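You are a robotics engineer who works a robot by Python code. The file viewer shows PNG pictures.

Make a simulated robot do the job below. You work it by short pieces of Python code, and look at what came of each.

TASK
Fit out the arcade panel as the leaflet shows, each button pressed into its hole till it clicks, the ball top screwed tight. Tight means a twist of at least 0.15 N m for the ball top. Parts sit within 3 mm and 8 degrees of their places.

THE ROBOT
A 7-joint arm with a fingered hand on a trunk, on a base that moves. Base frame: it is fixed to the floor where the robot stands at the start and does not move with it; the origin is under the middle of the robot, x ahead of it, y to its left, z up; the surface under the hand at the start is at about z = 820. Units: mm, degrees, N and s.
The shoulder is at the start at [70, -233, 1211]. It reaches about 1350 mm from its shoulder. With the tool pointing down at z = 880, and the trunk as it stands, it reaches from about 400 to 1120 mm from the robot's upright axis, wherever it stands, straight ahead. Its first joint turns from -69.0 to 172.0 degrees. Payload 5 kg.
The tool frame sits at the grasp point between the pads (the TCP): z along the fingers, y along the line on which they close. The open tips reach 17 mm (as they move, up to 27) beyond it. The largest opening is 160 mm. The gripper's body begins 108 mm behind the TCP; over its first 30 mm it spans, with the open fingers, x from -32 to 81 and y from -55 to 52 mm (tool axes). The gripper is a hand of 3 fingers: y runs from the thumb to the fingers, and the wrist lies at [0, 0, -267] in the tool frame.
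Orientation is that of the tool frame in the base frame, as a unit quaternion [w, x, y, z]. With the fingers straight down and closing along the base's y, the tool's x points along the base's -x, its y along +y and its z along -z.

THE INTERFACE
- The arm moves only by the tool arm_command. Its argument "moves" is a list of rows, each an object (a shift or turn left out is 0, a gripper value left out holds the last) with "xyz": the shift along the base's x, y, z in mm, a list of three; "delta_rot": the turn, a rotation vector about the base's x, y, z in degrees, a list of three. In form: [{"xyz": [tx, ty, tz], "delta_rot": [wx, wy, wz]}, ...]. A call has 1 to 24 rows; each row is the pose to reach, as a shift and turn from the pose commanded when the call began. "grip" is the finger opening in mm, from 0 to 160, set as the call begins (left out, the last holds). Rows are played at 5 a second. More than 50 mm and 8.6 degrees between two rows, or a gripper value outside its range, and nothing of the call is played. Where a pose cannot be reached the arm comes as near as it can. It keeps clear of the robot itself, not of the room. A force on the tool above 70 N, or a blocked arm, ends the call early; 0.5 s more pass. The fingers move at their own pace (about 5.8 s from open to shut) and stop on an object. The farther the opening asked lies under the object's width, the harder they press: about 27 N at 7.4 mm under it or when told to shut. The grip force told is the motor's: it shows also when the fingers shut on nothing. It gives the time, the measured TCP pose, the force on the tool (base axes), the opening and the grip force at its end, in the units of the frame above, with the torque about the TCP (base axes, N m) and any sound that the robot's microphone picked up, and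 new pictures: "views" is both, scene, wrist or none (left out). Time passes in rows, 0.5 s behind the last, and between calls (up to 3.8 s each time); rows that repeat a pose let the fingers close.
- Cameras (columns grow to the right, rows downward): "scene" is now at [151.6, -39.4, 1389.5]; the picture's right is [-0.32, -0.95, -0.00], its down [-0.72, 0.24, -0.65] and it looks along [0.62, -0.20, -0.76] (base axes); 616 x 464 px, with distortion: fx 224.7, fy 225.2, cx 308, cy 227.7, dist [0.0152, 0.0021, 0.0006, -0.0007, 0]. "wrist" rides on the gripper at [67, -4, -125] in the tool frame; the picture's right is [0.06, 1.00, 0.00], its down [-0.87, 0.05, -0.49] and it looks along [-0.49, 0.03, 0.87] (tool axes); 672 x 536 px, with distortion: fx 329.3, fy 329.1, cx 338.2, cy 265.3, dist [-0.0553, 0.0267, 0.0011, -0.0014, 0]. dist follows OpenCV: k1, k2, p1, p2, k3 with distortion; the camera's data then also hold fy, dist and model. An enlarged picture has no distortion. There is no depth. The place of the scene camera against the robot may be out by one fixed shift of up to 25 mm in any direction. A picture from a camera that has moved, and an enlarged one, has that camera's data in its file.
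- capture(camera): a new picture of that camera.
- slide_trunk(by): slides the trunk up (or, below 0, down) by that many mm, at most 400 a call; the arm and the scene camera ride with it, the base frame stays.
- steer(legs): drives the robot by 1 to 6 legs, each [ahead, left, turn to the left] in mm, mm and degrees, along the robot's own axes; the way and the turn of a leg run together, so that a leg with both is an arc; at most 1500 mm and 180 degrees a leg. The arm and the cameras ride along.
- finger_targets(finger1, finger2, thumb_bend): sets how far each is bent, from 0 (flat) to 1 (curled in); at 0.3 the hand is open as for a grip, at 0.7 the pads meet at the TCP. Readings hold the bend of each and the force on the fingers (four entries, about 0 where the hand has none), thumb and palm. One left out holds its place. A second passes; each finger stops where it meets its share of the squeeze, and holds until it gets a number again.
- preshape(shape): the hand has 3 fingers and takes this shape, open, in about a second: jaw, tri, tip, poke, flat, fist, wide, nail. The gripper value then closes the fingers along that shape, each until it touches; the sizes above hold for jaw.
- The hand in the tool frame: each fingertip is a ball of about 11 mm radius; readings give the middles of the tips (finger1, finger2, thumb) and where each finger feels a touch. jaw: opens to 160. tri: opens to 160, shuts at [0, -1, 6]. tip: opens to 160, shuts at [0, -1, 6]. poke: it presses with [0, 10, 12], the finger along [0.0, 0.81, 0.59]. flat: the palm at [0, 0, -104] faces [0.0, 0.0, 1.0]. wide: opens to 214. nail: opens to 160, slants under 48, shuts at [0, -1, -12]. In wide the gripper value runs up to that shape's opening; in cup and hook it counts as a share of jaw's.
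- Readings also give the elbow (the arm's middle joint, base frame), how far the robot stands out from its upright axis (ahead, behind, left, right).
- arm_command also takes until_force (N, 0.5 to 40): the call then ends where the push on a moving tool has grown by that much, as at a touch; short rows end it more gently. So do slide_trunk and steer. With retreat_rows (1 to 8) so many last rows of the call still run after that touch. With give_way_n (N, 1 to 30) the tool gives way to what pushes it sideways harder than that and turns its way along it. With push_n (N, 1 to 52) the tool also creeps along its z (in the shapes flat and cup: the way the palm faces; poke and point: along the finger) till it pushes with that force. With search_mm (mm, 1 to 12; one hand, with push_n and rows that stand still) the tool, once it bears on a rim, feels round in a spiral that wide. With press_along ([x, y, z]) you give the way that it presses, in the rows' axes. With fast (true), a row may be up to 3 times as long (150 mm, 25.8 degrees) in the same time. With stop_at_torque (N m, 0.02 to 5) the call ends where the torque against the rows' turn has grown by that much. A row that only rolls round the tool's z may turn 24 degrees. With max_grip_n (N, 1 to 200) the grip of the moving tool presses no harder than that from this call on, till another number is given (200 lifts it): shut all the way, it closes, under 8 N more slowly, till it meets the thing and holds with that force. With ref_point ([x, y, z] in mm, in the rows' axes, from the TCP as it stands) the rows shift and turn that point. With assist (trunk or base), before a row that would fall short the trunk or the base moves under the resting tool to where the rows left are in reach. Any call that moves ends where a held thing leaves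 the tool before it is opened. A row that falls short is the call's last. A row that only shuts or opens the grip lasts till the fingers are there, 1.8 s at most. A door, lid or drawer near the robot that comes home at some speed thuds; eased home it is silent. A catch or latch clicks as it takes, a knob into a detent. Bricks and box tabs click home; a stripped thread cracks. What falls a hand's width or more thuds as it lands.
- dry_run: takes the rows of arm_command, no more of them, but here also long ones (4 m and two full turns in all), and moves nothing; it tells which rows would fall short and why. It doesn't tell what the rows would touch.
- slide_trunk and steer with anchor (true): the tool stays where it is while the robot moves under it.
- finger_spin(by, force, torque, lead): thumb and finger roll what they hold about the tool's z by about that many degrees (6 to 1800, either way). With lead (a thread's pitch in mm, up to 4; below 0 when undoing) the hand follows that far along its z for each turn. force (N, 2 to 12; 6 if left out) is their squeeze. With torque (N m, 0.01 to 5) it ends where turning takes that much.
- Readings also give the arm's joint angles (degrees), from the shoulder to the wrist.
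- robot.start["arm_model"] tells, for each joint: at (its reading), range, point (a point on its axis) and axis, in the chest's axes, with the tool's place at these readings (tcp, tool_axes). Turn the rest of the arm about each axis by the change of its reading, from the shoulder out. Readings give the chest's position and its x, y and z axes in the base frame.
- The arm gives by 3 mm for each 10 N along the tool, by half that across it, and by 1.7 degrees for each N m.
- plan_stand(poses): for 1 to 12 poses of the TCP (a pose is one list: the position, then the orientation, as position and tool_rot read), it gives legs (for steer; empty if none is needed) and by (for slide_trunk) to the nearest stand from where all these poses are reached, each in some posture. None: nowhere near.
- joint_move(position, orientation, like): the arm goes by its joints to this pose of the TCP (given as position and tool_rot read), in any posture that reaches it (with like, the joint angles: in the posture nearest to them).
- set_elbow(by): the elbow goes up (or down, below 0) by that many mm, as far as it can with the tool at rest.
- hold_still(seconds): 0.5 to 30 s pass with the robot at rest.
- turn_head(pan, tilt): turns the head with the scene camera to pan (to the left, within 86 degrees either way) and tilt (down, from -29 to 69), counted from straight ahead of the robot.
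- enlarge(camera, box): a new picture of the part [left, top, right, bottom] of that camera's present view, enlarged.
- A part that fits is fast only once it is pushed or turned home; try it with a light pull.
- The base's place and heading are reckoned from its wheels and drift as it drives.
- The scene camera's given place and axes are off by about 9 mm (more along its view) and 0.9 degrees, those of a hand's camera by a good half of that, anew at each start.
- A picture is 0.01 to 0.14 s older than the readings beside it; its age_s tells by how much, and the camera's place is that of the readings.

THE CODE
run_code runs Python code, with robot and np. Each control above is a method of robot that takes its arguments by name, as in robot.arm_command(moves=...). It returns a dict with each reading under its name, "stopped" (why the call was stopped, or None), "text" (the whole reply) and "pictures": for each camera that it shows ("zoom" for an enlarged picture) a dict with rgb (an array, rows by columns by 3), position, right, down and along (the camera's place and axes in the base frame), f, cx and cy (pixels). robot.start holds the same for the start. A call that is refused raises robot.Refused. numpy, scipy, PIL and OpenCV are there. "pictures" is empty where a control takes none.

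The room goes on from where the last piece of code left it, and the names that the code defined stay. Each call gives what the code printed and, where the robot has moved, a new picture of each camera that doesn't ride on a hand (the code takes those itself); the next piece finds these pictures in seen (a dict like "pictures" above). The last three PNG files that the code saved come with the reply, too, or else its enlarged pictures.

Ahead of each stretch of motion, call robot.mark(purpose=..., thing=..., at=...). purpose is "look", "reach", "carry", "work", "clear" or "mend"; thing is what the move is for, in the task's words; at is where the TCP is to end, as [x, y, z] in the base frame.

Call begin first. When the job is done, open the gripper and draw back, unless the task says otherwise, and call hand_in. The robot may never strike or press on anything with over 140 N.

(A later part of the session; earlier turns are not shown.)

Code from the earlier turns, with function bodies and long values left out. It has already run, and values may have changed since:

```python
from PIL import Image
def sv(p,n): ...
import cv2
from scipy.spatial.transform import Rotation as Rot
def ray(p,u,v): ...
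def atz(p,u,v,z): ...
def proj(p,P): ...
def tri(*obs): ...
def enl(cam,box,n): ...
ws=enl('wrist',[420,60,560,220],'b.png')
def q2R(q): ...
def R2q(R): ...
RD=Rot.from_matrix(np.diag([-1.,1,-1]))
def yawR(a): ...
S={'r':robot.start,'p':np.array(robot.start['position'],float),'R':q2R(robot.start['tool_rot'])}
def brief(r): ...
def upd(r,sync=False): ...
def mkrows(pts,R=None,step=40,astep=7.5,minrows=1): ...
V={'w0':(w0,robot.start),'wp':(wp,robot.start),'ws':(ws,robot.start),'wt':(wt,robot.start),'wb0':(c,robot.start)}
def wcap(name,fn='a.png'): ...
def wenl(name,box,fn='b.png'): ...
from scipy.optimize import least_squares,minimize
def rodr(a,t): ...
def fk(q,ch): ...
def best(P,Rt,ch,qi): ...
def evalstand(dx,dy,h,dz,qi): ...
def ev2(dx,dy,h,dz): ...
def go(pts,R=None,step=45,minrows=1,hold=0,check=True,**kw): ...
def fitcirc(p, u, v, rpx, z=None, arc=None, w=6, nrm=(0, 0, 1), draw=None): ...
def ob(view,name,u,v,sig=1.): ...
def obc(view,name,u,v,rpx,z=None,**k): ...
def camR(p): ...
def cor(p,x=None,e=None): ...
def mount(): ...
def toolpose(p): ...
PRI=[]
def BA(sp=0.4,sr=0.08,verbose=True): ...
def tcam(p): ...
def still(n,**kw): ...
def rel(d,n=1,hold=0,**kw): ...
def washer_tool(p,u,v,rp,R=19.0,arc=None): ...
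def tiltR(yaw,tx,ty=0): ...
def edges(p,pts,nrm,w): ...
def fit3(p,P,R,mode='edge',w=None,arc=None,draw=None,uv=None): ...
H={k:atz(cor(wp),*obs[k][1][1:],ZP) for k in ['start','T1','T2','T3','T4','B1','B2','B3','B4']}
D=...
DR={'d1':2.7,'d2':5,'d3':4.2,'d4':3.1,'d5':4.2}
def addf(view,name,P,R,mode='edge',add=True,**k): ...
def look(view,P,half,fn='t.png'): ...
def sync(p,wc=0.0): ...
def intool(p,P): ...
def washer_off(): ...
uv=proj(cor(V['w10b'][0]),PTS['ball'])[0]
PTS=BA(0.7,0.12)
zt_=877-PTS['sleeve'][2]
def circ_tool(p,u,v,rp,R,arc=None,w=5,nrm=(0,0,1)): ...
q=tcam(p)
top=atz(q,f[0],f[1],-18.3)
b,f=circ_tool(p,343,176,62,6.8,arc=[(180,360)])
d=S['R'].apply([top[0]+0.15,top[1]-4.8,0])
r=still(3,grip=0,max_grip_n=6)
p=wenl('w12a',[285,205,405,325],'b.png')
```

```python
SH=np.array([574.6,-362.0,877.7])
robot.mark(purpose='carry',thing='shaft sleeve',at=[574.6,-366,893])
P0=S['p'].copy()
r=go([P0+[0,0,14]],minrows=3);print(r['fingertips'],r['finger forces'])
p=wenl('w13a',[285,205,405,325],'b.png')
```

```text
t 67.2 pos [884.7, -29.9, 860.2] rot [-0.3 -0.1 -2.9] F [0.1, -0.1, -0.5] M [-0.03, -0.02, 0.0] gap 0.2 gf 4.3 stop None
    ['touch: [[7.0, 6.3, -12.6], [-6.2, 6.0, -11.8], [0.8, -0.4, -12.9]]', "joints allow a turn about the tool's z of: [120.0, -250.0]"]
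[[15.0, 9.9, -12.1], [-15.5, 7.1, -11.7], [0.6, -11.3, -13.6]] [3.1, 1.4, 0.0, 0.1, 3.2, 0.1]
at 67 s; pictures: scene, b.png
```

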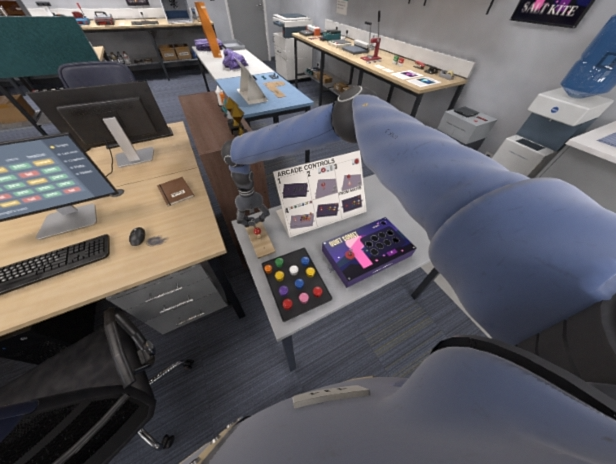

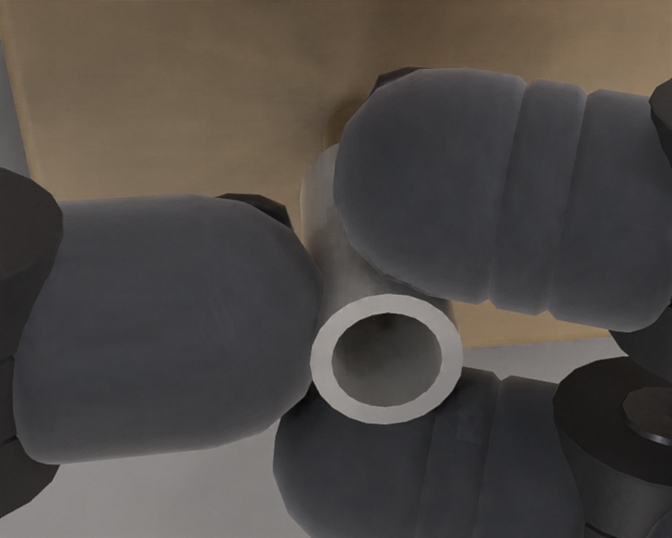

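```python
def sleeve_pose(p,uvt=(387,360),uvb=(363,196),L=33.3,show=None):
    q=tcam(p);n=np.array([0,0,1.]);im=p['rgb'].copy()
    for it in range(3):
        top,f=circ_tool(p,uvt[0],uvt[1],55,4.9,w=7,nrm=n)
        # foot: known radius, visible arc only
        b=atz(q,uvb[0],uvb[1],top[2]+L*n[2])
        for w in (8,4):
            e1=np.array([0,1.,0])-n*n[1];e1/=np.linalg.norm(e1);e2=np.cross(n,e1)
            a=np.radians(np.arange(178,238,2));dirs=np.cos(a)[:,None]*e1+np.sin(a)[:,None]*e2
            pts=proj(q,b+6.8*dirs);nn=proj(q,b+7*dirs)-pts;nn/=np.linalg.norm(nn,axis=1)[:,None]
            E,st=edges(q,pts,nn,w)
            s=least_squares(lambda x:((proj(q,b+[x[0],x[1],0]+6.8*dirs)-E)*nn).sum(1),[0,0],loss='cauchy',f_scale=.7);b=b+[s.x[0],s.x[1],0]
        n=(b-top)/np.linalg.norm(b-top)
    if show:
        aa=np.linspace(0,6.28,50);dirs=np.cos(aa)[:,None]*e1+np.sin(aa)[:,None]*e2
        for c in (top,b):
            for u in proj(q,c+6.8*dirs): cv2.circle(im,(int(round(u[0])),int(round(u[1]))),0,(0,255,0),-1)
        Image.fromarray(im).save(show)
    print('top',top,'foot',b,'tilt deg',np.degrees(n[:2]),'res',np.median(np.abs(s.fun)).round(2));return top,b,n
top,b,n=sleeve_pose(p,show='c.png')
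def level(n,yaw):
    a=np.cross(n,[0,0,1.]);return yawR(yaw)*Rot.from_rotvec(a/np.linalg.norm(a)*np.arcsin(np.linalg.norm(a)))
Rt=level(n,-3);T=np.array([SH[0],SH[1],930])-Rt.apply(b);print(T)
P0=S['p'].copy()
r=go([P0+[0,0,22],P0+[-6,0,48],[780,-45,935],[660,-200,955],T+[5,10,4],T],Rt,minrows=22);print(r['finger forces'],r['joint angles'])
wcap('w14','a.png');p=wenl('w14a',[285,205,405,325],'b.png');top,b,n=sleeve_pose(p,show='b.png')
```

```text
top [ -0.    5.7 -18.9] foot [-0.5  4.6 14.4] tilt deg [-0.9 -1.8] res 0.26
[ 574.  -367.1  944.2]
t 72.1 pos [574.4, -364.8, 944.7] rot [ 1.5  0.8 -3. ] F [0.4, 0.8, -0.1] M [0.02, 0.0, 0.0] gap 0.2 gf 6.7 stop None
    ['touch: [[7.2, 7.0, -12.5], [-6.0, 6.2, -11.2], [1.1, -1.0, -13.7]]', "joints allow a turn about the tool's z of: [110.0, -230.0]"]
[3.3, 1.5, 0.0, 0.1, 3.8, 0.1] [96.2, 60.5, -120.0, 121.9, -66.4, -8.9, 61.5]
top [  0.1   6.2 -19.1] foot [-1.   3.6 14.1] tilt deg [-1.9 -4.6] res 0.13
at 72 s; pictures: scene, c.png, a.png, b.png
```

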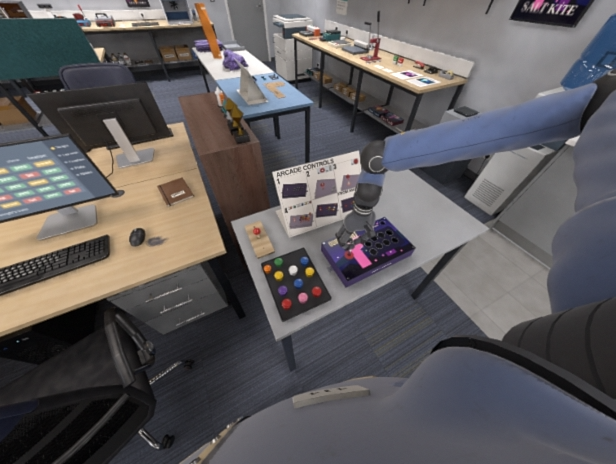

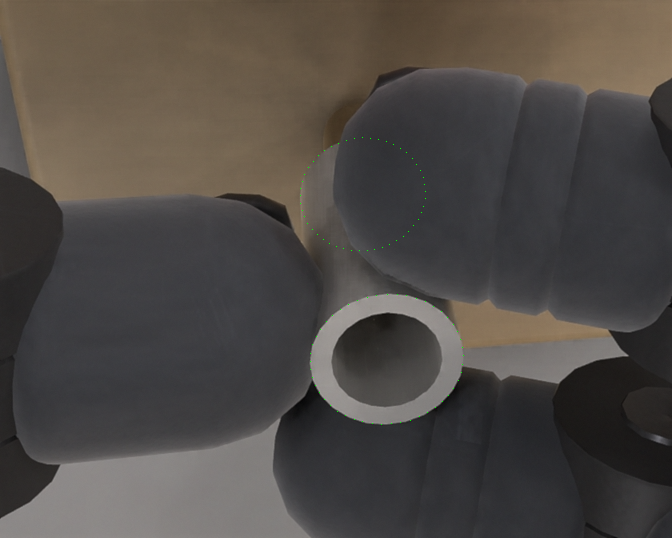

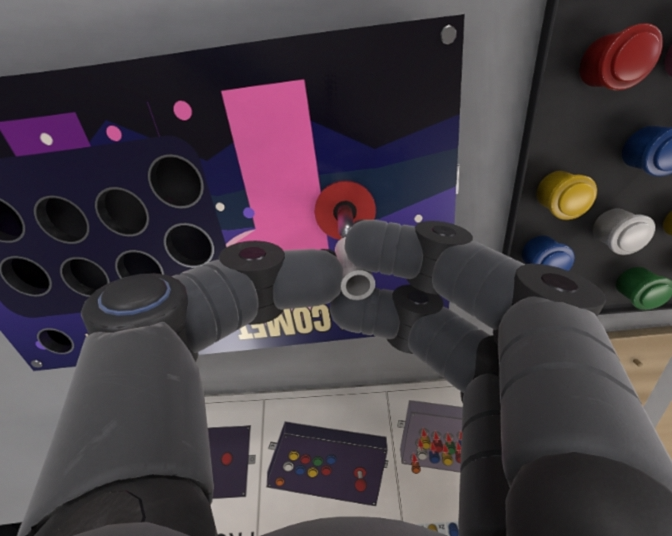

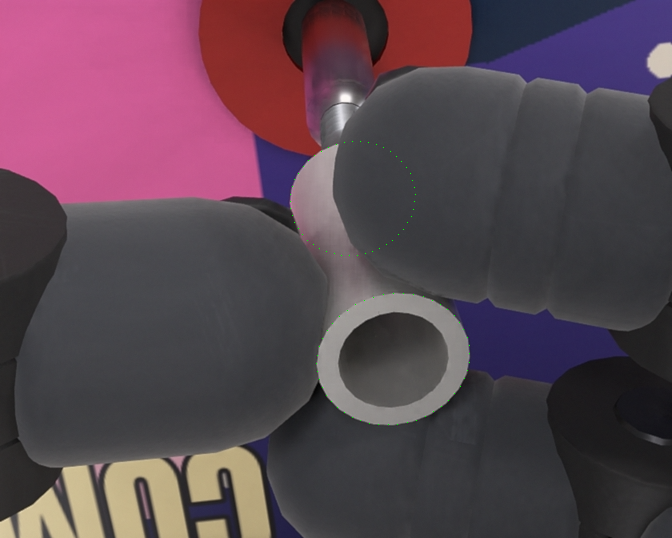

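```python
ZP=877.8
for k in H: H[k]=np.r_[PTS[k][:2] if k in PTS else H[k][:2]+[1.5,-0.1],ZP]
D['d0']=atz(cor(ws),433.5,191.5,ZP);DR['d0']=2.6
for k in D: D[k]=np.r_[PTS[k][:2] if k in PTS else D[k][:2]+[1.5,-0.4],ZP]
addf('ws','d0',D['d0'],2.6,uv=(433.5,191.5))
HR={k:(12.6 if k=='start' else 15.55) for k in H}
def feats(view,names,add=True,half=80):
    out=[]
    for k in names:
        P,R,m=(H[k],HR[k],'ridge') if k in H else (D[k],DR[k],'edge')
        p=look(view+'_'+k,P,half);f,C=fit3(p,P,R,m,w=max(6,2.6*p['f']/np.linalg.norm(P-p['position'])))
        ok=abs(f[2]-R)<0.3 and f[3]<1.0
        if ok:
            out.append((k,p,f[0],f[1],P))
            if add: ob(view+'_'+k,k,f[0],f[1])
        else: print('skip',k,f)
    return out
fe=feats('w14',['B1','B2','B3','T1','T4','start','d0','d1','d2','d3','d4'])
PRI[:]=[(k,2,ZP,0.15) for k in list(H)+list(D)]
PTS=BA(0.7,0.12)
for k in H: H[k]=PTS.get(k,H[k])
for k in D: D[k]=PTS.get(k,D[k])
def pnp(fe):
    def res(e):
        return np.r_[np.concatenate([(proj(cor(p,e=e),(H|D)[k])[0]-[u,v])/p['f']/0.0006 for k,p,u,v,P in fe]),e[:3]/0.8,e[3:]/0.12]
    s=least_squares(res,np.zeros(6),loss='soft_l1',f_scale=2)
    t,R=toolpose(cor(fe[0][1],x=np.zeros(6),e=s.x));print('pnp',np.round(s.x,2).tolist(),'rms',np.sqrt(np.mean(s.fun[:-6]**2)).round(2),'tool',np.round(t,2).tolist(),np.round((R*RD.inv()).as_rotvec(degrees=True),2).tolist());return t,R,s.x
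t,R,e=pnp(fe)
print('foot',t+R.apply(b),'top',t+R.apply(top))
p=wenl('w14b',[290,165,402,255],'b.png');q=cor(p,e=e);im=p['rgb'].copy();aa=np.linspace(0,6.28,40)
for z,rad in [(ZP,4.5),(ZP+33,3),(ZP+43,2.1)]:
    for u in proj(q,np.r_[PTS['shtop'][:2],z]+rad*np.c_[np.cos(aa),np.sin(aa),0*aa]): cv2.circle(im,(int(round(u[0])),int(round(u[1]))),0,(0,255,0),-1)
wenl('w14t',[510,10,672,320],'c.png');wenl('w14l',[200,405,400,515],'a.png')
Image.fromarray(im).save('b.png')
```

```text
ws d0 [ 578.2 -314.   877.8] R 2.52 res 0.22
cal [-1.29, -2.02, -4.56, -0.31, 0.19, -0.69] sd [0.56, 0.53, 1.02, 0.14, 0.13, 0.12] cost 15.2 72
   washer [772.1 -31.7 834.2] [0.9 0.6 1.7]
   peg [752.1 -41.4 839.1] [0.8 0.6 1.6]
   stand [817.6 -33.2 847.1] [0.8 0.6 1.3]
   ball [845.1 -31.6 846.3] [0.9 0.6 1.4]
   sleeve [885.7 -25.  864.2] [1.1 0.6 1.5]
   green [656.2 -85.9 849.7] [1.  1.  5.1]
   orange [639.5 -36.5 848.7] [1.1 1.3 4.4]
   scrFL [ 662.6 -285.9  878.1] [0.8 0.9 1.4]
   start [ 683.5 -582.8  877.8] [1.1 1.  0.1]
   T1 [ 600.4 -462.5  877.8] [0.8 0.7 0.1]
   T2 [ 619.7 -500.1  877.8] [0.9 0.8 0.1]
   T3 [ 625.1 -539.5  877.8] [0.9 0.9 0.1]
   T4 [ 624.7 -580.   877.8] [1.  1.  0.1]
   B1 [ 558.2 -462.4  877.8] [0.8 0.7 0.1]
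   B2 [ 577.4 -499.9  877.8] [0.8 0.8 0.1]
   B3 [ 582.9 -539.5  877.8] [0.9 0.9 0.1]
   d1 [ 573.2 -438.4  877.8] [0.8 0.7 0.1]
   d2 [ 518.7 -450.8  877.8] [0.8 0.7 0.1]
   d3 [ 530.7 -491.3  877.8] [0.9 0.8 0.1]
   d4 [ 534.2 -529.8  877.8] [0.9 0.9 0.1]
   shaft [ 575.2 -361.7  878.8] [0.8 0.6 0.8]
   shtop [ 574.9 -361.6  920.8] [0.7 0.6 0.7]
   d0 [ 579.2 -314.   877.8] [0.7 0.7 0.1]
bad []
pose err [[0.16, 0.44, -0.19, 0.04, 0.02, -0.08], [-0.14, 0.3, -0.18, 0.07, 0.04, 0.04], [0.7, 0.51, -0.36, 0.01, -0.06, -0.0], [0.25, -0.12, 0.22, -0.01, -0.04, 0.02], [0.15, -0.98, 0.36, -0.03, -0.05, -0.06], [-0.57, 0.74, -0.0, 0.03, 0.01, -0.05], [-0.41, -0.59, 0.28, -0.08, 0.04, 0.03], [-0.08, 0.22, -0.06, 0.0, 0.01, 0.11], [0.27, 0.02, 0.17, 0.0, -0.02, -0.0], [-0.31, -0.69, -0.22, -0.02, 0.03, 0.02]]
pnp [-0.37, -0.74, -0.21, -0.0, 0.01, 0.02] rms 0.28 tool [574.55, -365.43, 945.06] [1.58, 0.79, -2.95]
foot [ 575.6 -361.5  931.1] top [ 575.  -359.7  964.3]
at 72 s; pictures: c.png, a.png, b.png
```

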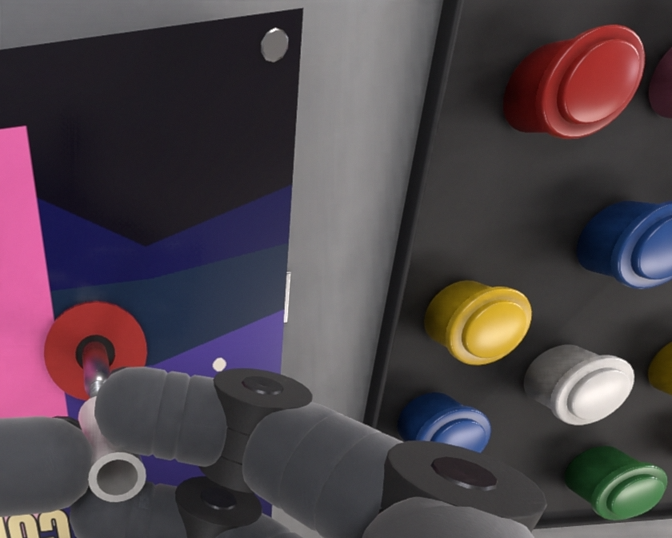

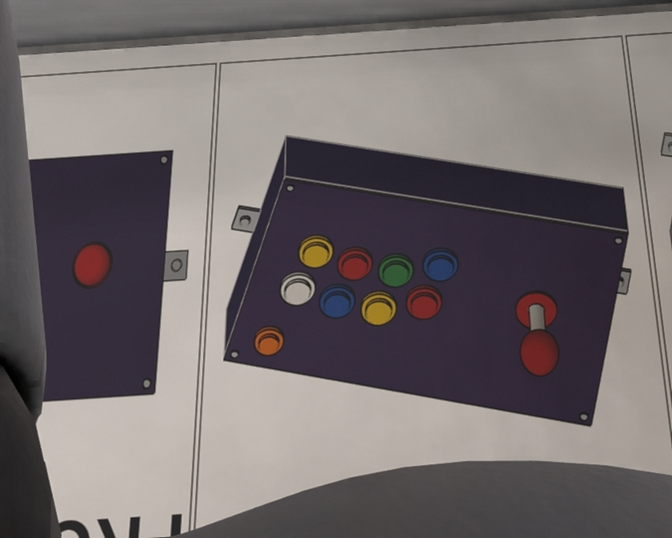

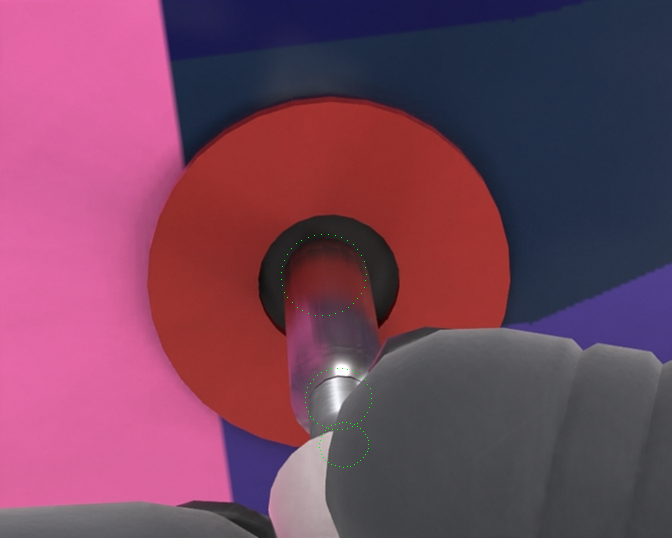

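```python
SH=np.array([575.3,-361.25,ZP])
def align_move(t,R,foot,n,target,minrows=4,**kw):
    # rotate so that n (tool) points straight down, and bring the tool point foot to target
    nb=R.apply(n);a=np.cross(nb,[0,0,-1.]);dR=Rot.from_rotvec(a)
    R2=dR*R;t2=np.array(target)-R2.apply(foot)
    S['p']=t.copy();S['R']=R
    return go([t2],R2,minrows=minrows,**kw)
r=align_move(t,R,b,n,[SH[0],SH[1],916]);print(r['finger forces'])
wcap('w15','a.png');fe=feats('w15',['B1','B2','T1','d0','d1','d2','d3'],add=False);t,R,e=pnp(fe)
p=wenl('w15a',[285,205,405,325],'b.png');top,b,n=sleeve_pose(p,uvt=(393,360),uvb=(353,198),show='b.png');print('foot',t+R.apply(b),'top',t+R.apply(top))
```

```text
t 73.3 pos [574.9, -365.8, 929.3] rot [ 4.7  1.9 -3. ] F [-1.1, 0.4, 1.0] M [-0.02, -0.03, 0.02] gap 0.2 gf 5.7 stop None
    ['touch: [[7.0, 7.4, -11.5], [-6.0, 5.7, -11.4], [1.1, -1.3, -13.0]]', "joints allow a turn about the tool's z of: [110.0, -230.0]"]
[3.4, 1.5, 0.0, 0.0, 3.8, 0.0]
skip B1 (np.float64(343.5), np.float64(259.15), np.float64(15.43), 1.02)
skip B2 (np.float64(339.24), np.float64(258.72), np.float64(15.46), 1.36)
skip T1 (np.float64(343.11), np.float64(255.55), np.float64(15.18), 0.72)
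skip d0 (np.float64(345.07), np.float64(266.56), np.float64(4.04), 0.77)
pnp [1.25, -0.38, 0.65, -0.04, -0.1, -0.02] rms 0.16 tool [575.48, -365.69, 929.59] [4.59, 1.75, -2.9]
top [  0.1   6.4 -18.9] foot [-1.   3.7 14.3] tilt deg [-1.9 -4.7] res 0.13
foot [ 576.3 -360.9  915.6] top [ 576.3 -360.9  948.9]
at 73 s; pictures: scene, a.png, t.png, b.png
```

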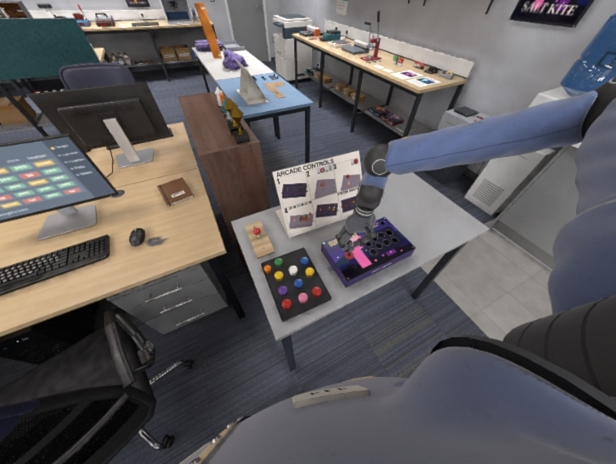

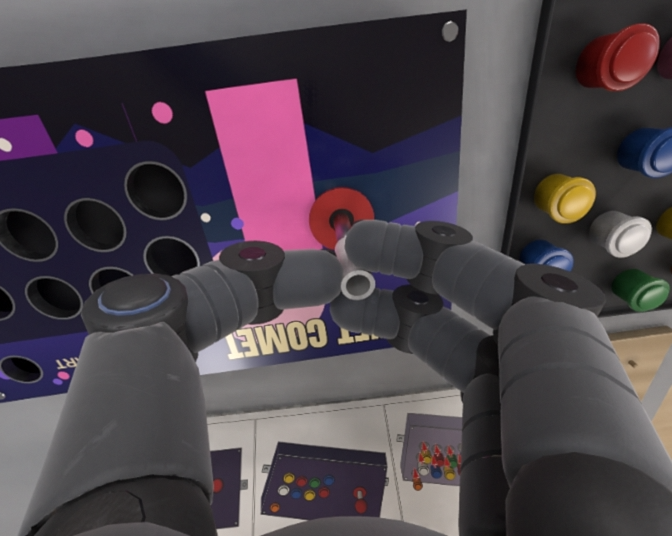

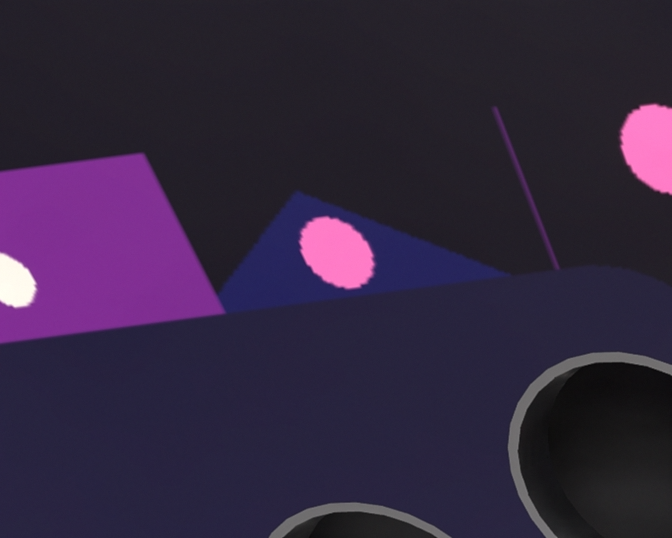

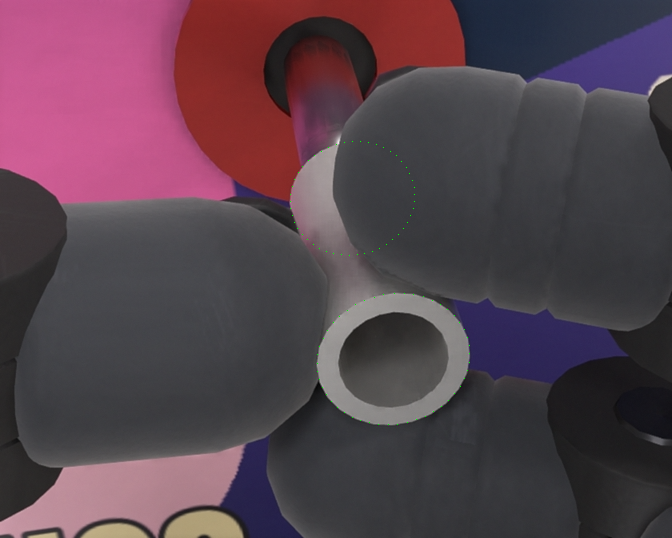

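```python
def rows_rel(ds,**kw):
    r=robot.arm_command(moves=[{'xyz':[float(x) for x in d]} for d in ds],**kw);S['p']=S['p']+np.array(ds[-1],float)
    return upd(r,sync=bool(r['stopped']) or 'push_n' in kw or 'give_way_n' in kw)
r=rows_rel([[-1,-.35,z] for z in (-1.5,-4,-7,-11,-15,-19,-23,-27,-31,-34,-36,-38)],until_force=3);print(r['finger forces'])
wcap('w16','a.png');p=wenl('w16a',[285,205,405,325],'b.png');top,b,n=sleeve_pose(p,uvt=(393,360),uvb=(353,198));t,R=toolpose(p);print('foot',t+R.apply(b),'top',t+R.apply(top))
```

```text
t 76.5 pos [573.5, -367.9, 893.8] rot [ 4.7  1.9 -3. ] F [-0.4, 0.4, 1.0] M [0.0, 0.02, 0.03] gap 0.2 gf 6.5 stop stopped in row 12: the force on the tool changed by as much as was asked; the commanded pose now lies on the row's line, as far along as the tool got
    ['touch: [[6.6, 7.1, -12.1], [-6.0, 5.3, -12.4], [1.4, -1.1, -12.8]]', "joints allow a turn about the tool's z of: [110.0, -230.0]", "stopped in row 12: the force on the tool changed by as much as was asked; the commanded pose now lies on the row's line, as far along as the tool got"]
[4.0, 1.9, 0.0, 0.0, 3.7, 0.0]
top [ -0.    6.9 -19.4] foot [-1.1  4.3 13.8] tilt deg [-1.9 -4.5] res 0.15
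foot [ 575.3 -362.4  879.2] top [ 575.3 -362.5  912.5]
at 76 s; pictures: scene, a.png, b.png
```

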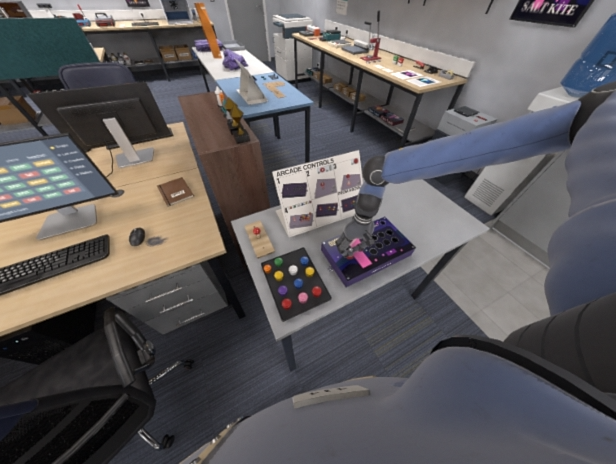

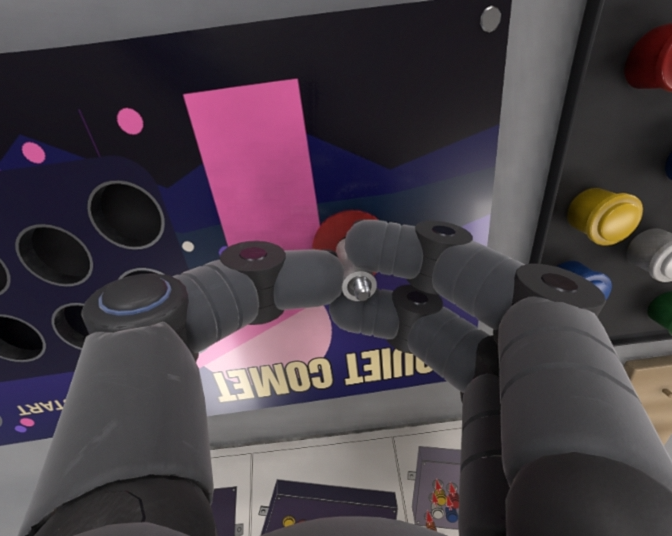

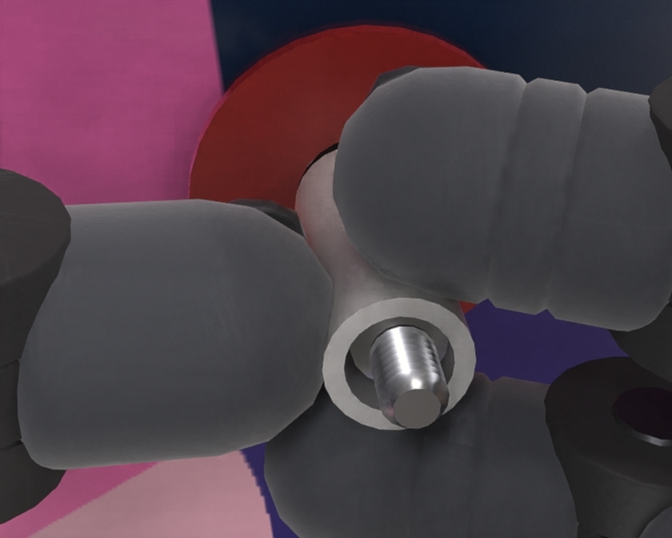

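```python
def feats(view,names,add=True,half=80):
    out=[]
    for k in names:
        P,R,m=(H[k],HR[k],'ridge') if k in H else (D[k],DR[k],'edge')
        u,v=proj(cor(V[view][0]),P)[0]
        if not(15<u<657 and 15<v<520): continue
        p=robot.enlarge(camera='wrist',box=[int(x) for x in (max(0,u-half),max(0,v-half*.8),min(672,u+half),min(536,v+half*.8))])['pictures']['zoom'];V[view+'_'+k]=(p,S['r'])
        f,C=fit3(p,P,R,m,w=max(6,min(3.5,R)*p['f']/np.linalg.norm(P-p['position'])))
        if abs(f[2]-R)<0.25 and f[3]<(1.6 if k in H else 0.9):
            out.append((k,p,f[0],f[1],P))
            if add: ob(view+'_'+k,k,f[0],f[1])
    print('feats',[o[0] for o in out]);return out
fe=feats('w16',['B1','B2','d1','d2','d3']);t,R,e=pnp(fe);print('foot',t+R.apply(b),'top',t+R.apply(top))
q=cor(V['w16a'][0],e=e);im=q['rgb'].copy();uv=proj(q,[575.2,-361,ZP])[0]
f=fitcirc(q,uv[0],uv[1],160,ZP,arc=[(185,305)],w=7,draw=im);print('washer',atz(q,f[0],f[1],ZP),f)
print('stud top',[atz(q,417.5,408,z) for z in (920.5,921,921.5)])
Image.fromarray(im).save('b.png')
```

```text
feats ['B1', 'B2', 'd1', 'd3']
pnp [0.11, 0.52, 0.6, -0.06, -0.04, 0.02] rms 0.61 tool [574.55, -367.35, 893.23] [4.63, 1.83, -3.03]
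foot [ 575.5 -362.   879.8] top [ 575.5 -362.1  913.1]
washer [ 575.5 -361.2  877.8] (np.float64(363.27), np.float64(194.73), np.float64(18.67), 0.46)
stud top [array([ 575.2, -361.6,  920.5]), array([ 574.9, -361.6,  921. ]), array([ 574.5, -361.7,  921.5])]
at 76 s; pictures: b.png
```

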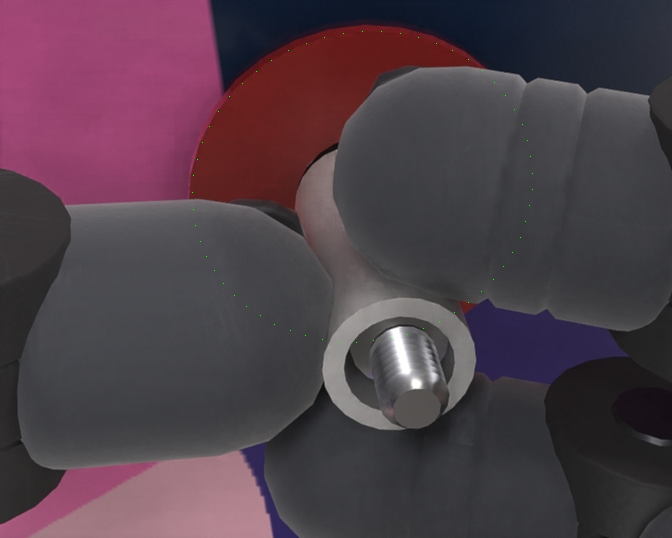

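```python
r=rows_rel([[-.6,1.5,0.3],[-.6,1.5,-1],[-.6,1.5,-2.2],[-.6,1.5,-3.2]],until_force=3);print(r['finger forces'])
wcap('w17','a.png');p=wenl('w17a',[285,205,405,325],'b.png');top,f=circ_tool(p,393,361,55,4.9,w=8,nrm=n)
fe=feats('w17',['B1','B2','d1','d2','d3'],add=False);t,R,e=pnp(fe);print(top,'top',t+R.apply(top))
```

```text
t 77.5 pos [574.0, -365.3, 892.6] rot [ 4.7  1.9 -3. ] F [0.2, -1.9, -0.3] M [0.03, 0.03, 0.01] gap 0.2 gf 6.4 stop stopped in row 3: the force on the tool changed by as much as was asked; the commanded pose now lies on the row's line, as far along as the tool got
    ['touch: [[6.7, 6.5, -12.4], [-5.5, 5.2, -13.2], [1.1, -0.7, -13.0]]', "joints allow a turn about the tool's z of: [110.0, -230.0]", "stopped in row 3: the force on the tool changed by as much as was asked; the commanded pose now lies on the row's line, as far along as the tool got"]
[3.5, 2.2, 0.1, 0.0, 4.4, 0.0]
feats ['B1', 'd1', 'd2', 'd3']
pnp [-0.2, -0.16, -0.17, -0.0, -0.0, -0.0] rms 0.34 tool [574.08, -365.95, 893.4] [4.68, 1.85, -2.99]
[ -0.2   6.6 -19. ] top [ 575.2 -361.   912.9]
at 78 s; pictures: scene, a.png, b.png
```

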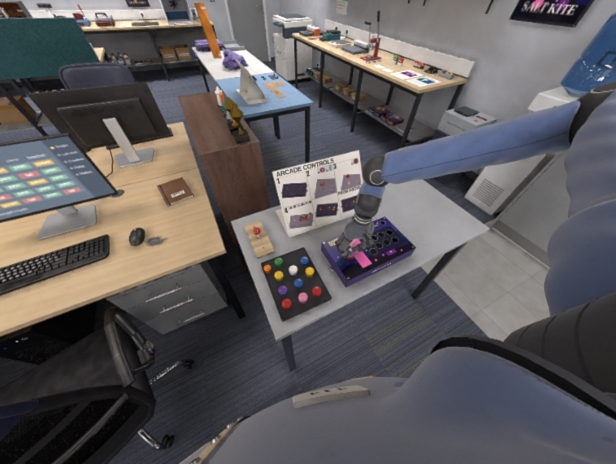

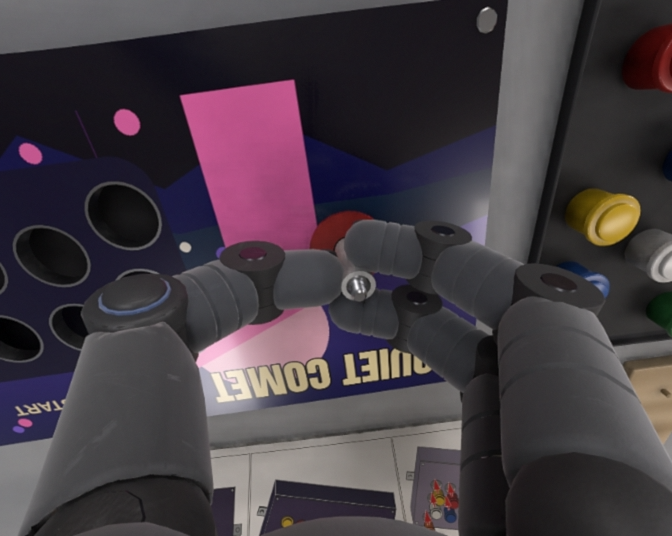

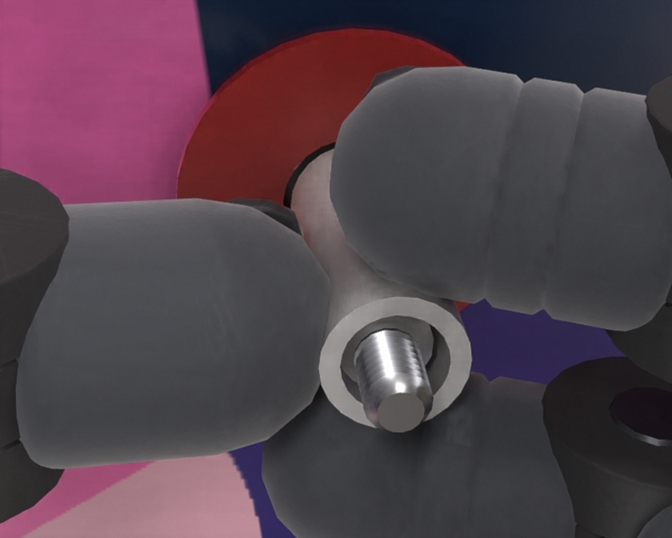

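```python
robot.mark(purpose='clear',thing='shaft sleeve',at=[574,-366,893])
r=rel([0,-0.4,0],grip=22,max_grip_n=20)
wcap('w18','a.png');p=wenl('w18a',[285,205,405,325],'b.png')
fe=feats('w18',['B1','B2','d1','d2','d3'],add=False);t,R,e=pnp(fe)
top,f=circ_tool(p,395,358,55,4.9,w=10,nrm=n);print(top,f,'top',t+R.apply(top))
```

```text
t 78.6 pos [574.0, -364.9, 892.7] rot [ 4.7  1.9 -3. ] F [0.7, -0.1, -0.4] M [0.03, -0.04, 0.02] gap 21.4 gf 0.0 stop None
    ["joints allow a turn about the tool's z of: [110.0, -230.0]"]
feats ['B1', 'd1', 'd2', 'd3']
pnp [-0.16, -0.06, -0.18, 0.0, -0.0, -0.0] rms 0.25 tool [574.13, -365.54, 893.45] [4.67, 1.85, -2.97]
[ -0.5   5.8 -17.1] [385.15, 353.31, 5.66, 0.22] top [ 575.4 -361.2  911. ]
at 79 s; pictures: scene, a.png, b.png
```

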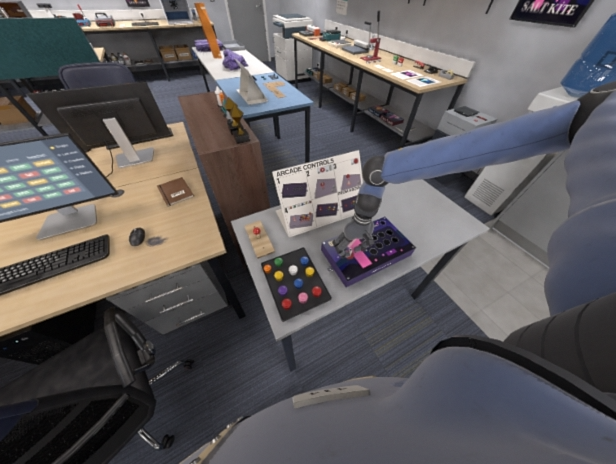

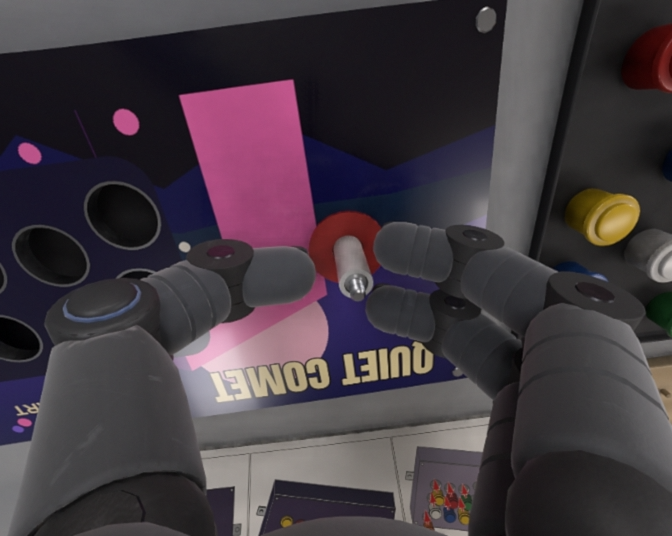

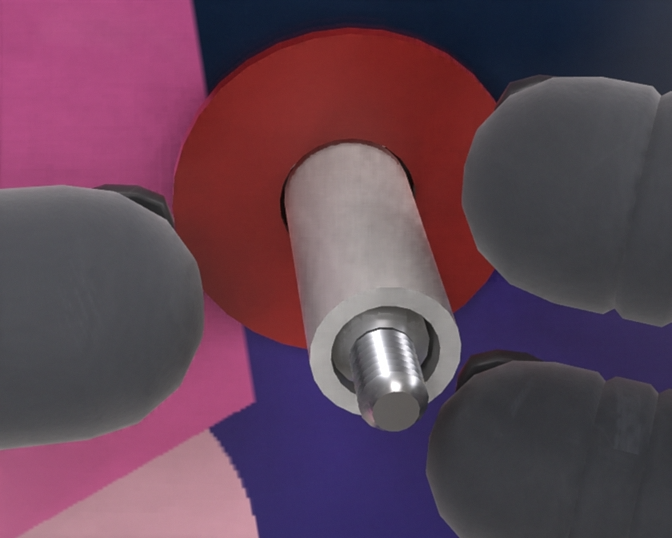

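```python
q=cor(V['w18a'][0],e=e);print('stud',atz(q,397,410,920.8))
S['p']=t.copy();S['R']=R
BL=PTS['ball'];Rb_=yawR(4);G=BL-Rb_.apply([0,2.4,-12.6])
robot.mark(purpose='reach',thing='ball top',at=[float(x) for x in G])
P0=S['p'].copy()
r=go([P0+[0,0,25],P0+[5,8,50],[690,-150,945],[G[0]-25,G[1]-6,902],[G[0],G[1],874]],Rb_,minrows=16,grip=42)
p=wcap('w19','a.png');p=wenl('w19a',[275,165,415,300],'b.png');print(toolpose(p)[0],r['joint angles'],r['fingertips'])
def ball_tool(p,guess,arc=None,Rr=17.5,w=14,show=None):
    q=tcam(p);u,v=proj(q,guess)[0];rp=q['f']*Rr/np.linalg.norm(guess-q['position']);im=p['rgb'].copy()
    f=fitcirc(q,u,v,rp,None,arc=arc,w=w);f=fitcirc(q,f[0],f[1],f[2]/1000*q['f'],None,arc=arc,w=4,draw=im)
    if show: Image.fromarray(im).save(show)
    o,d=ray(q,f[0],f[1]);return o+d*Rr/np.sin(np.arctan(f[2]/1000)),[float(x) for x in f]
g=intool(p,BL);c_,f=ball_tool(p,g,show='b.png');print(g,c_,f,atz(tcam(p),f[0],f[1],g[2]))
```

```text
stud [ 575.  -361.5  920.8]
t 82.3 pos [843.1, -32.7, 872.9] rot [0.3 0.1 3.9] F [-0.3, -0.1, 0.7] M [0.02, -0.01, 0.0] gap 40.0 gf 0.0 stop None
    ["joints allow a turn about the tool's z of: [120.0, -250.0]"]
[843.8 -33.6 871.4] [87.7, 15.4, -115.4, 77.5, -63.8, 3.3, 59.5] [[15.2, 31.7, -12.9], [-15.0, 31.1, -11.9], [0.3, -32.7, -14.1]]
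[-1.5  1.7 25.2] [-1.6  0.8 27. ] [325.91, 294.59, 103.08, 0.46] [-0.8  0.7 25.2]
at 82 s; pictures: scene, a.png, b.png
```

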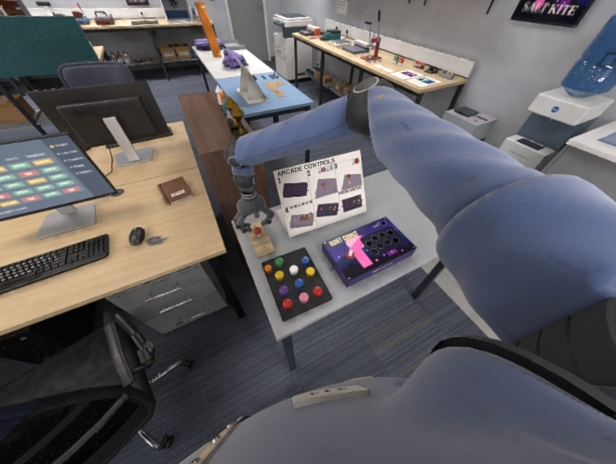

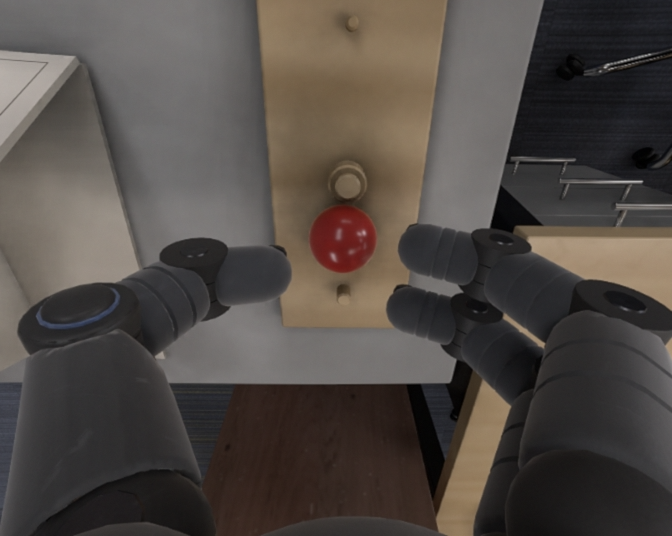

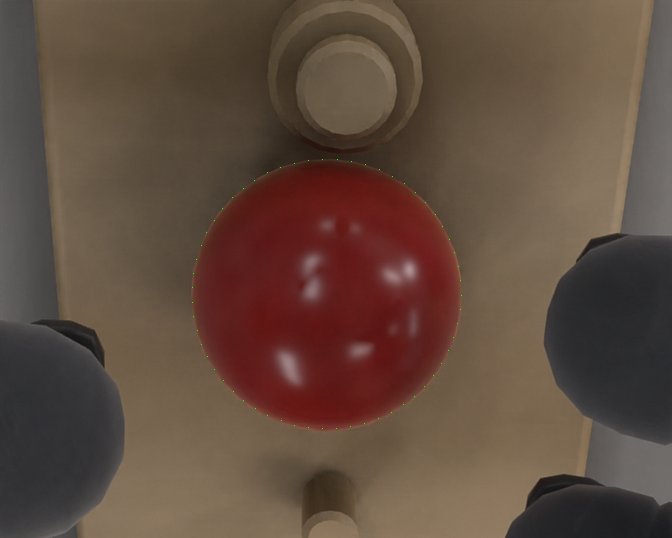

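```python
sync(V['w19'][0])
dR=Rot.from_rotvec([-0.3,-0.1,0],degrees=True)
r=go([S['p']+[1.3,-1.6,-38.6]],dR*S['R'],minrows=4)
p=wenl('w20a',[275,215,415,340],'b.png');print(toolpose(p)[0])
c_,f=ball_tool(p,np.array([0,2.4,-12.7]),w=22,show='b.png');print(c_,f)
```

```text
t 83.5 pos [844.9, -35.8, 833.3] rot [-0.3 -0.1  3.9] F [-0.3, 0.0, -0.4] M [0.01, 0.02, -0.01] gap 40.0 gf 0.1 stop None
    ["joints allow a turn about the tool's z of: [120.0, -240.0]"]
[845.5 -34.9 833.8]
[ -0.5   4.  -11.2] [362.74, 261.21, 129.11, 0.6]
at 84 s; pictures: scene, b.png
```

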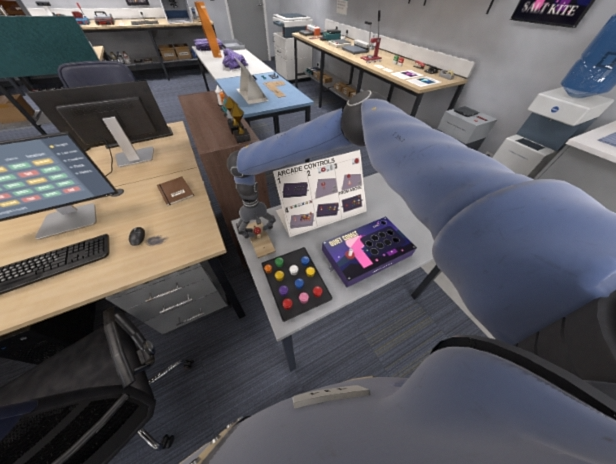

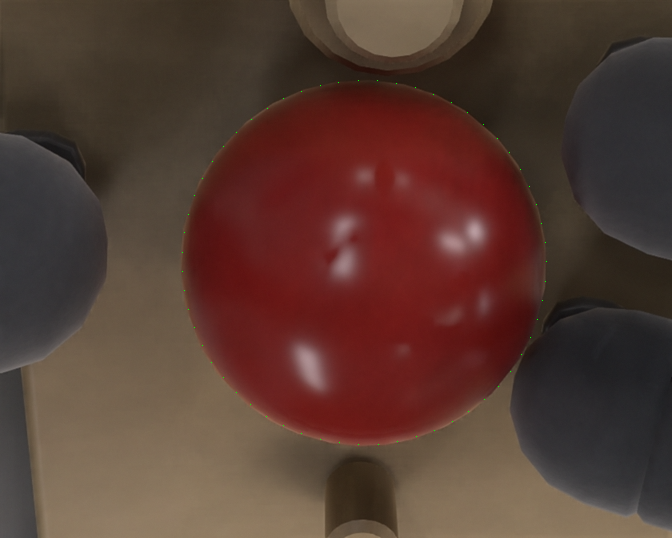

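```python
r=rel([0,1.5,0])
r=still(2,grip=0,max_grip_n=7);print(r['fingertips'],r['finger forces'])
p=wenl('w21a',[275,215,415,340],'b.png')
BARC=[(50,130),(215,300)]
c_,f=ball_tool(p,np.array([0,2.4,-12.2]),w=12,arc=BARC,show='b.png');print(c_,f)
```

```text
t 83.9 pos [843.9, -35.0, 835.5] rot [-0.3 -0.1  3.9] F [-0.5, 0.2, -1.2] M [-0.03, 0.0, 0.0] gap 40.0 gf 0.0 stop None
    ["joints allow a turn about the tool's z of: [120.0, -240.0]"]
t 85.6 pos [843.9, -35.1, 835.5] rot [-0.3 -0.1  3.9] F [-0.7, -0.4, -0.7] M [-0.01, -0.01, 0.03] gap 25.0 gf 5.2 stop None
    ['mean force: [-0.05, 0.07, 0.21]', 'touch: [[9.6, 15.0, -10.0], [-11.4, 13.2, -12.0], [1.7, -16.4, -13.7]]', "joints allow a turn about the tool's z of: [120.0, -240.0]"]
[[15.0, 22.5, -11.8], [-14.8, 22.2, -11.2], [0.7, -25.4, -13.6]] [1.8, 1.3, 0.0, 0.1, 3.2, 0.0]
[ -0.4   1.1 -11.2] [332.34, 258.26, 129.31, 0.24]
at 86 s; pictures: scene, b.png
```

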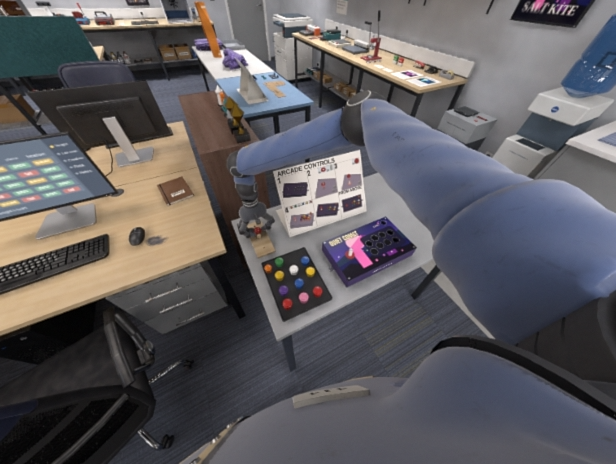

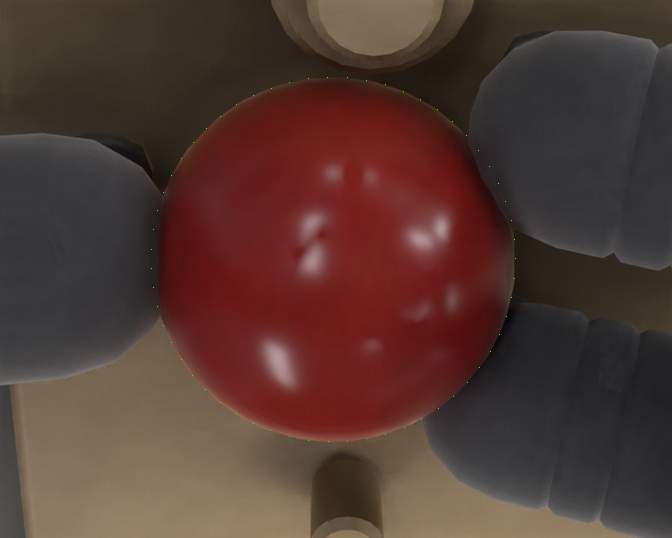

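```python
SH=np.array([575.1,-361.5,ZP])
sync(V['w21a'][0],0.3);Rball=q2R(r['tool_rot'])
robot.mark(purpose='carry',thing='ball top',at=[575,-362.5,922])
P0=S['p'].copy();T=np.array([SH[0]-0.3,SH[1]-1.1-0.8,933])
r=go([P0+[0,0,22],P0+[-6,-2,48],[760,-85,925],[660,-225,950],T+[5,10,5],T],minrows=18,max_grip_n=10);print(r['finger forces'],r['joint angles'])
wcap('w22','a.png');p=wenl('w22a',[275,190,415,340],'b.png')
c_,f=ball_tool(p,c_,w=10,arc=[(50,130),(215,245),(290,305),(-5,10)],show='b.png');print(c_,f)
fe=feats('w22',['B1','B2','T1','d0','d1','d2','d3'],add=True);t,R,e=pnp(fe);print('ball',t+R.apply(c_))
```

```text
t 89.7 pos [574.7, -365.5, 933.0] rot [-0.3 -0.1  3.9] F [0.3, -0.4, 0.0] M [0.0, 0.0, -0.02] gap 22.9 gf 10.3 stop None
    ['touch: [[9.9, 14.4, -10.4], [-11.4, 13.0, -11.6], [0.9, -14.7, -13.1]]', "joints allow a turn about the tool's z of: [110.0, -230.0]"]
[4.4, 4.2, 0.1, 0.0, 9.1, 0.0] [96.4, 58.8, -122.2, 122.0, -65.6, -11.4, 56.0]
[ -0.9   1.5 -10.5] [335.25, 305.88, 128.45, 0.27]
feats ['B1', 'B2', 'T1', 'd1', 'd2', 'd3']
pnp [1.2, -0.31, -0.13, 0.02, -0.04, -0.01] rms 0.39 tool [575.18, -364.17, 933.19] [-0.29, -0.22, 3.96]
ball [ 575.9 -362.5  943.7]
at 90 s; pictures: scene, a.png, b.png
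```

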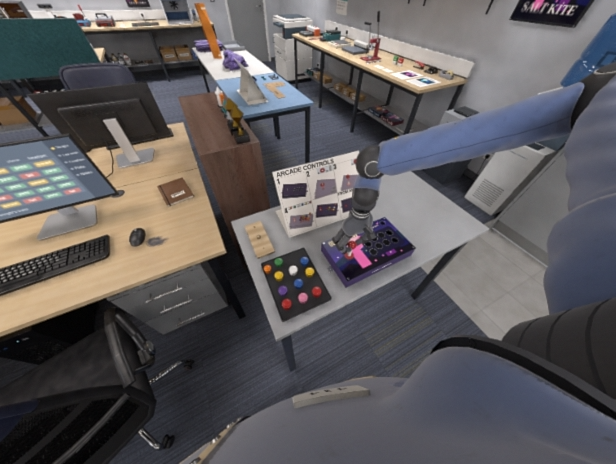

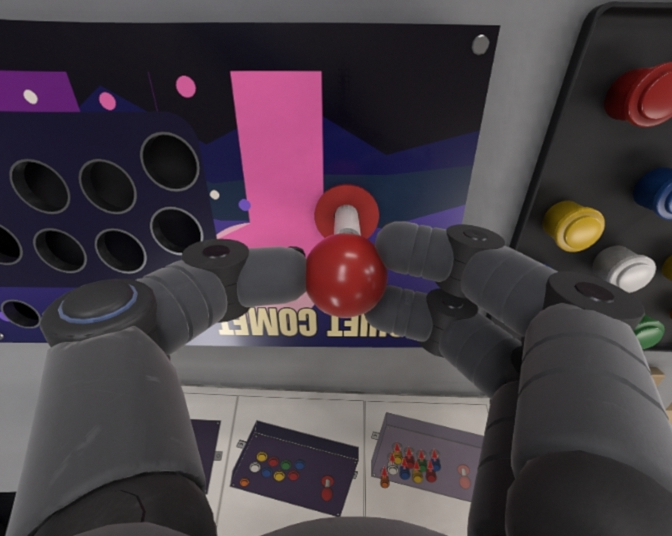

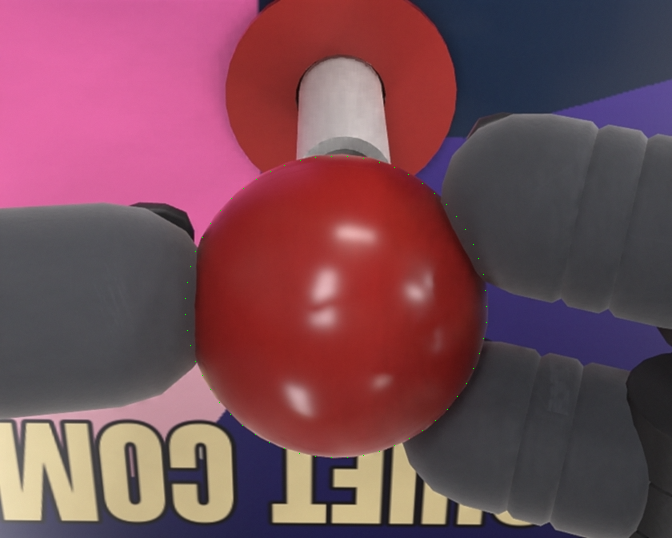

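```python
cb=atz(tcam(V['w22a'][0]),f[0],f[1],-11.8);print(cb)
PF=['B1','B2','T1','T2','d0','d1','d2','d3']
def locate(name,fn='a.png',names=None):
    wcap(name,fn);return pnp(feats(name,names or PF,add=False))
d=SH-(t+R.apply(cb));S['p']=t.copy()
r=rel([d[0],d[1],-7],n=2)
t,R,e=locate('w23');print('ball',np.round(t+R.apply(cb),2).tolist())
```

```text
[ -0.1   1.4 -11.8]
t 90.4 pos [574.3, -362.2, 925.9] rot [-0.5 -0.2  3.9] F [-0.3, 0.2, -0.7] M [0.0, 0.01, -0.02] gap 22.9 gf 10.5 stop None
    ['touch: [[10.4, 15.0, -9.8], [-11.3, 13.0, -11.7], [0.9, -15.7, -13.4]]', "joints allow a turn about the tool's z of: [110.0, -230.0]"]
feats ['B1', 'B2', 'T1', 'T2', 'd1', 'd2', 'd3']
pnp [1.03, 0.12, 0.24, 0.01, -0.05, 0.0] rms 0.41 tool [575.75, -362.77, 927.33] [-0.35, -0.15, 3.93]
ball [575.68, -361.26, 939.12]
at 90 s; pictures: scene, a.png
```

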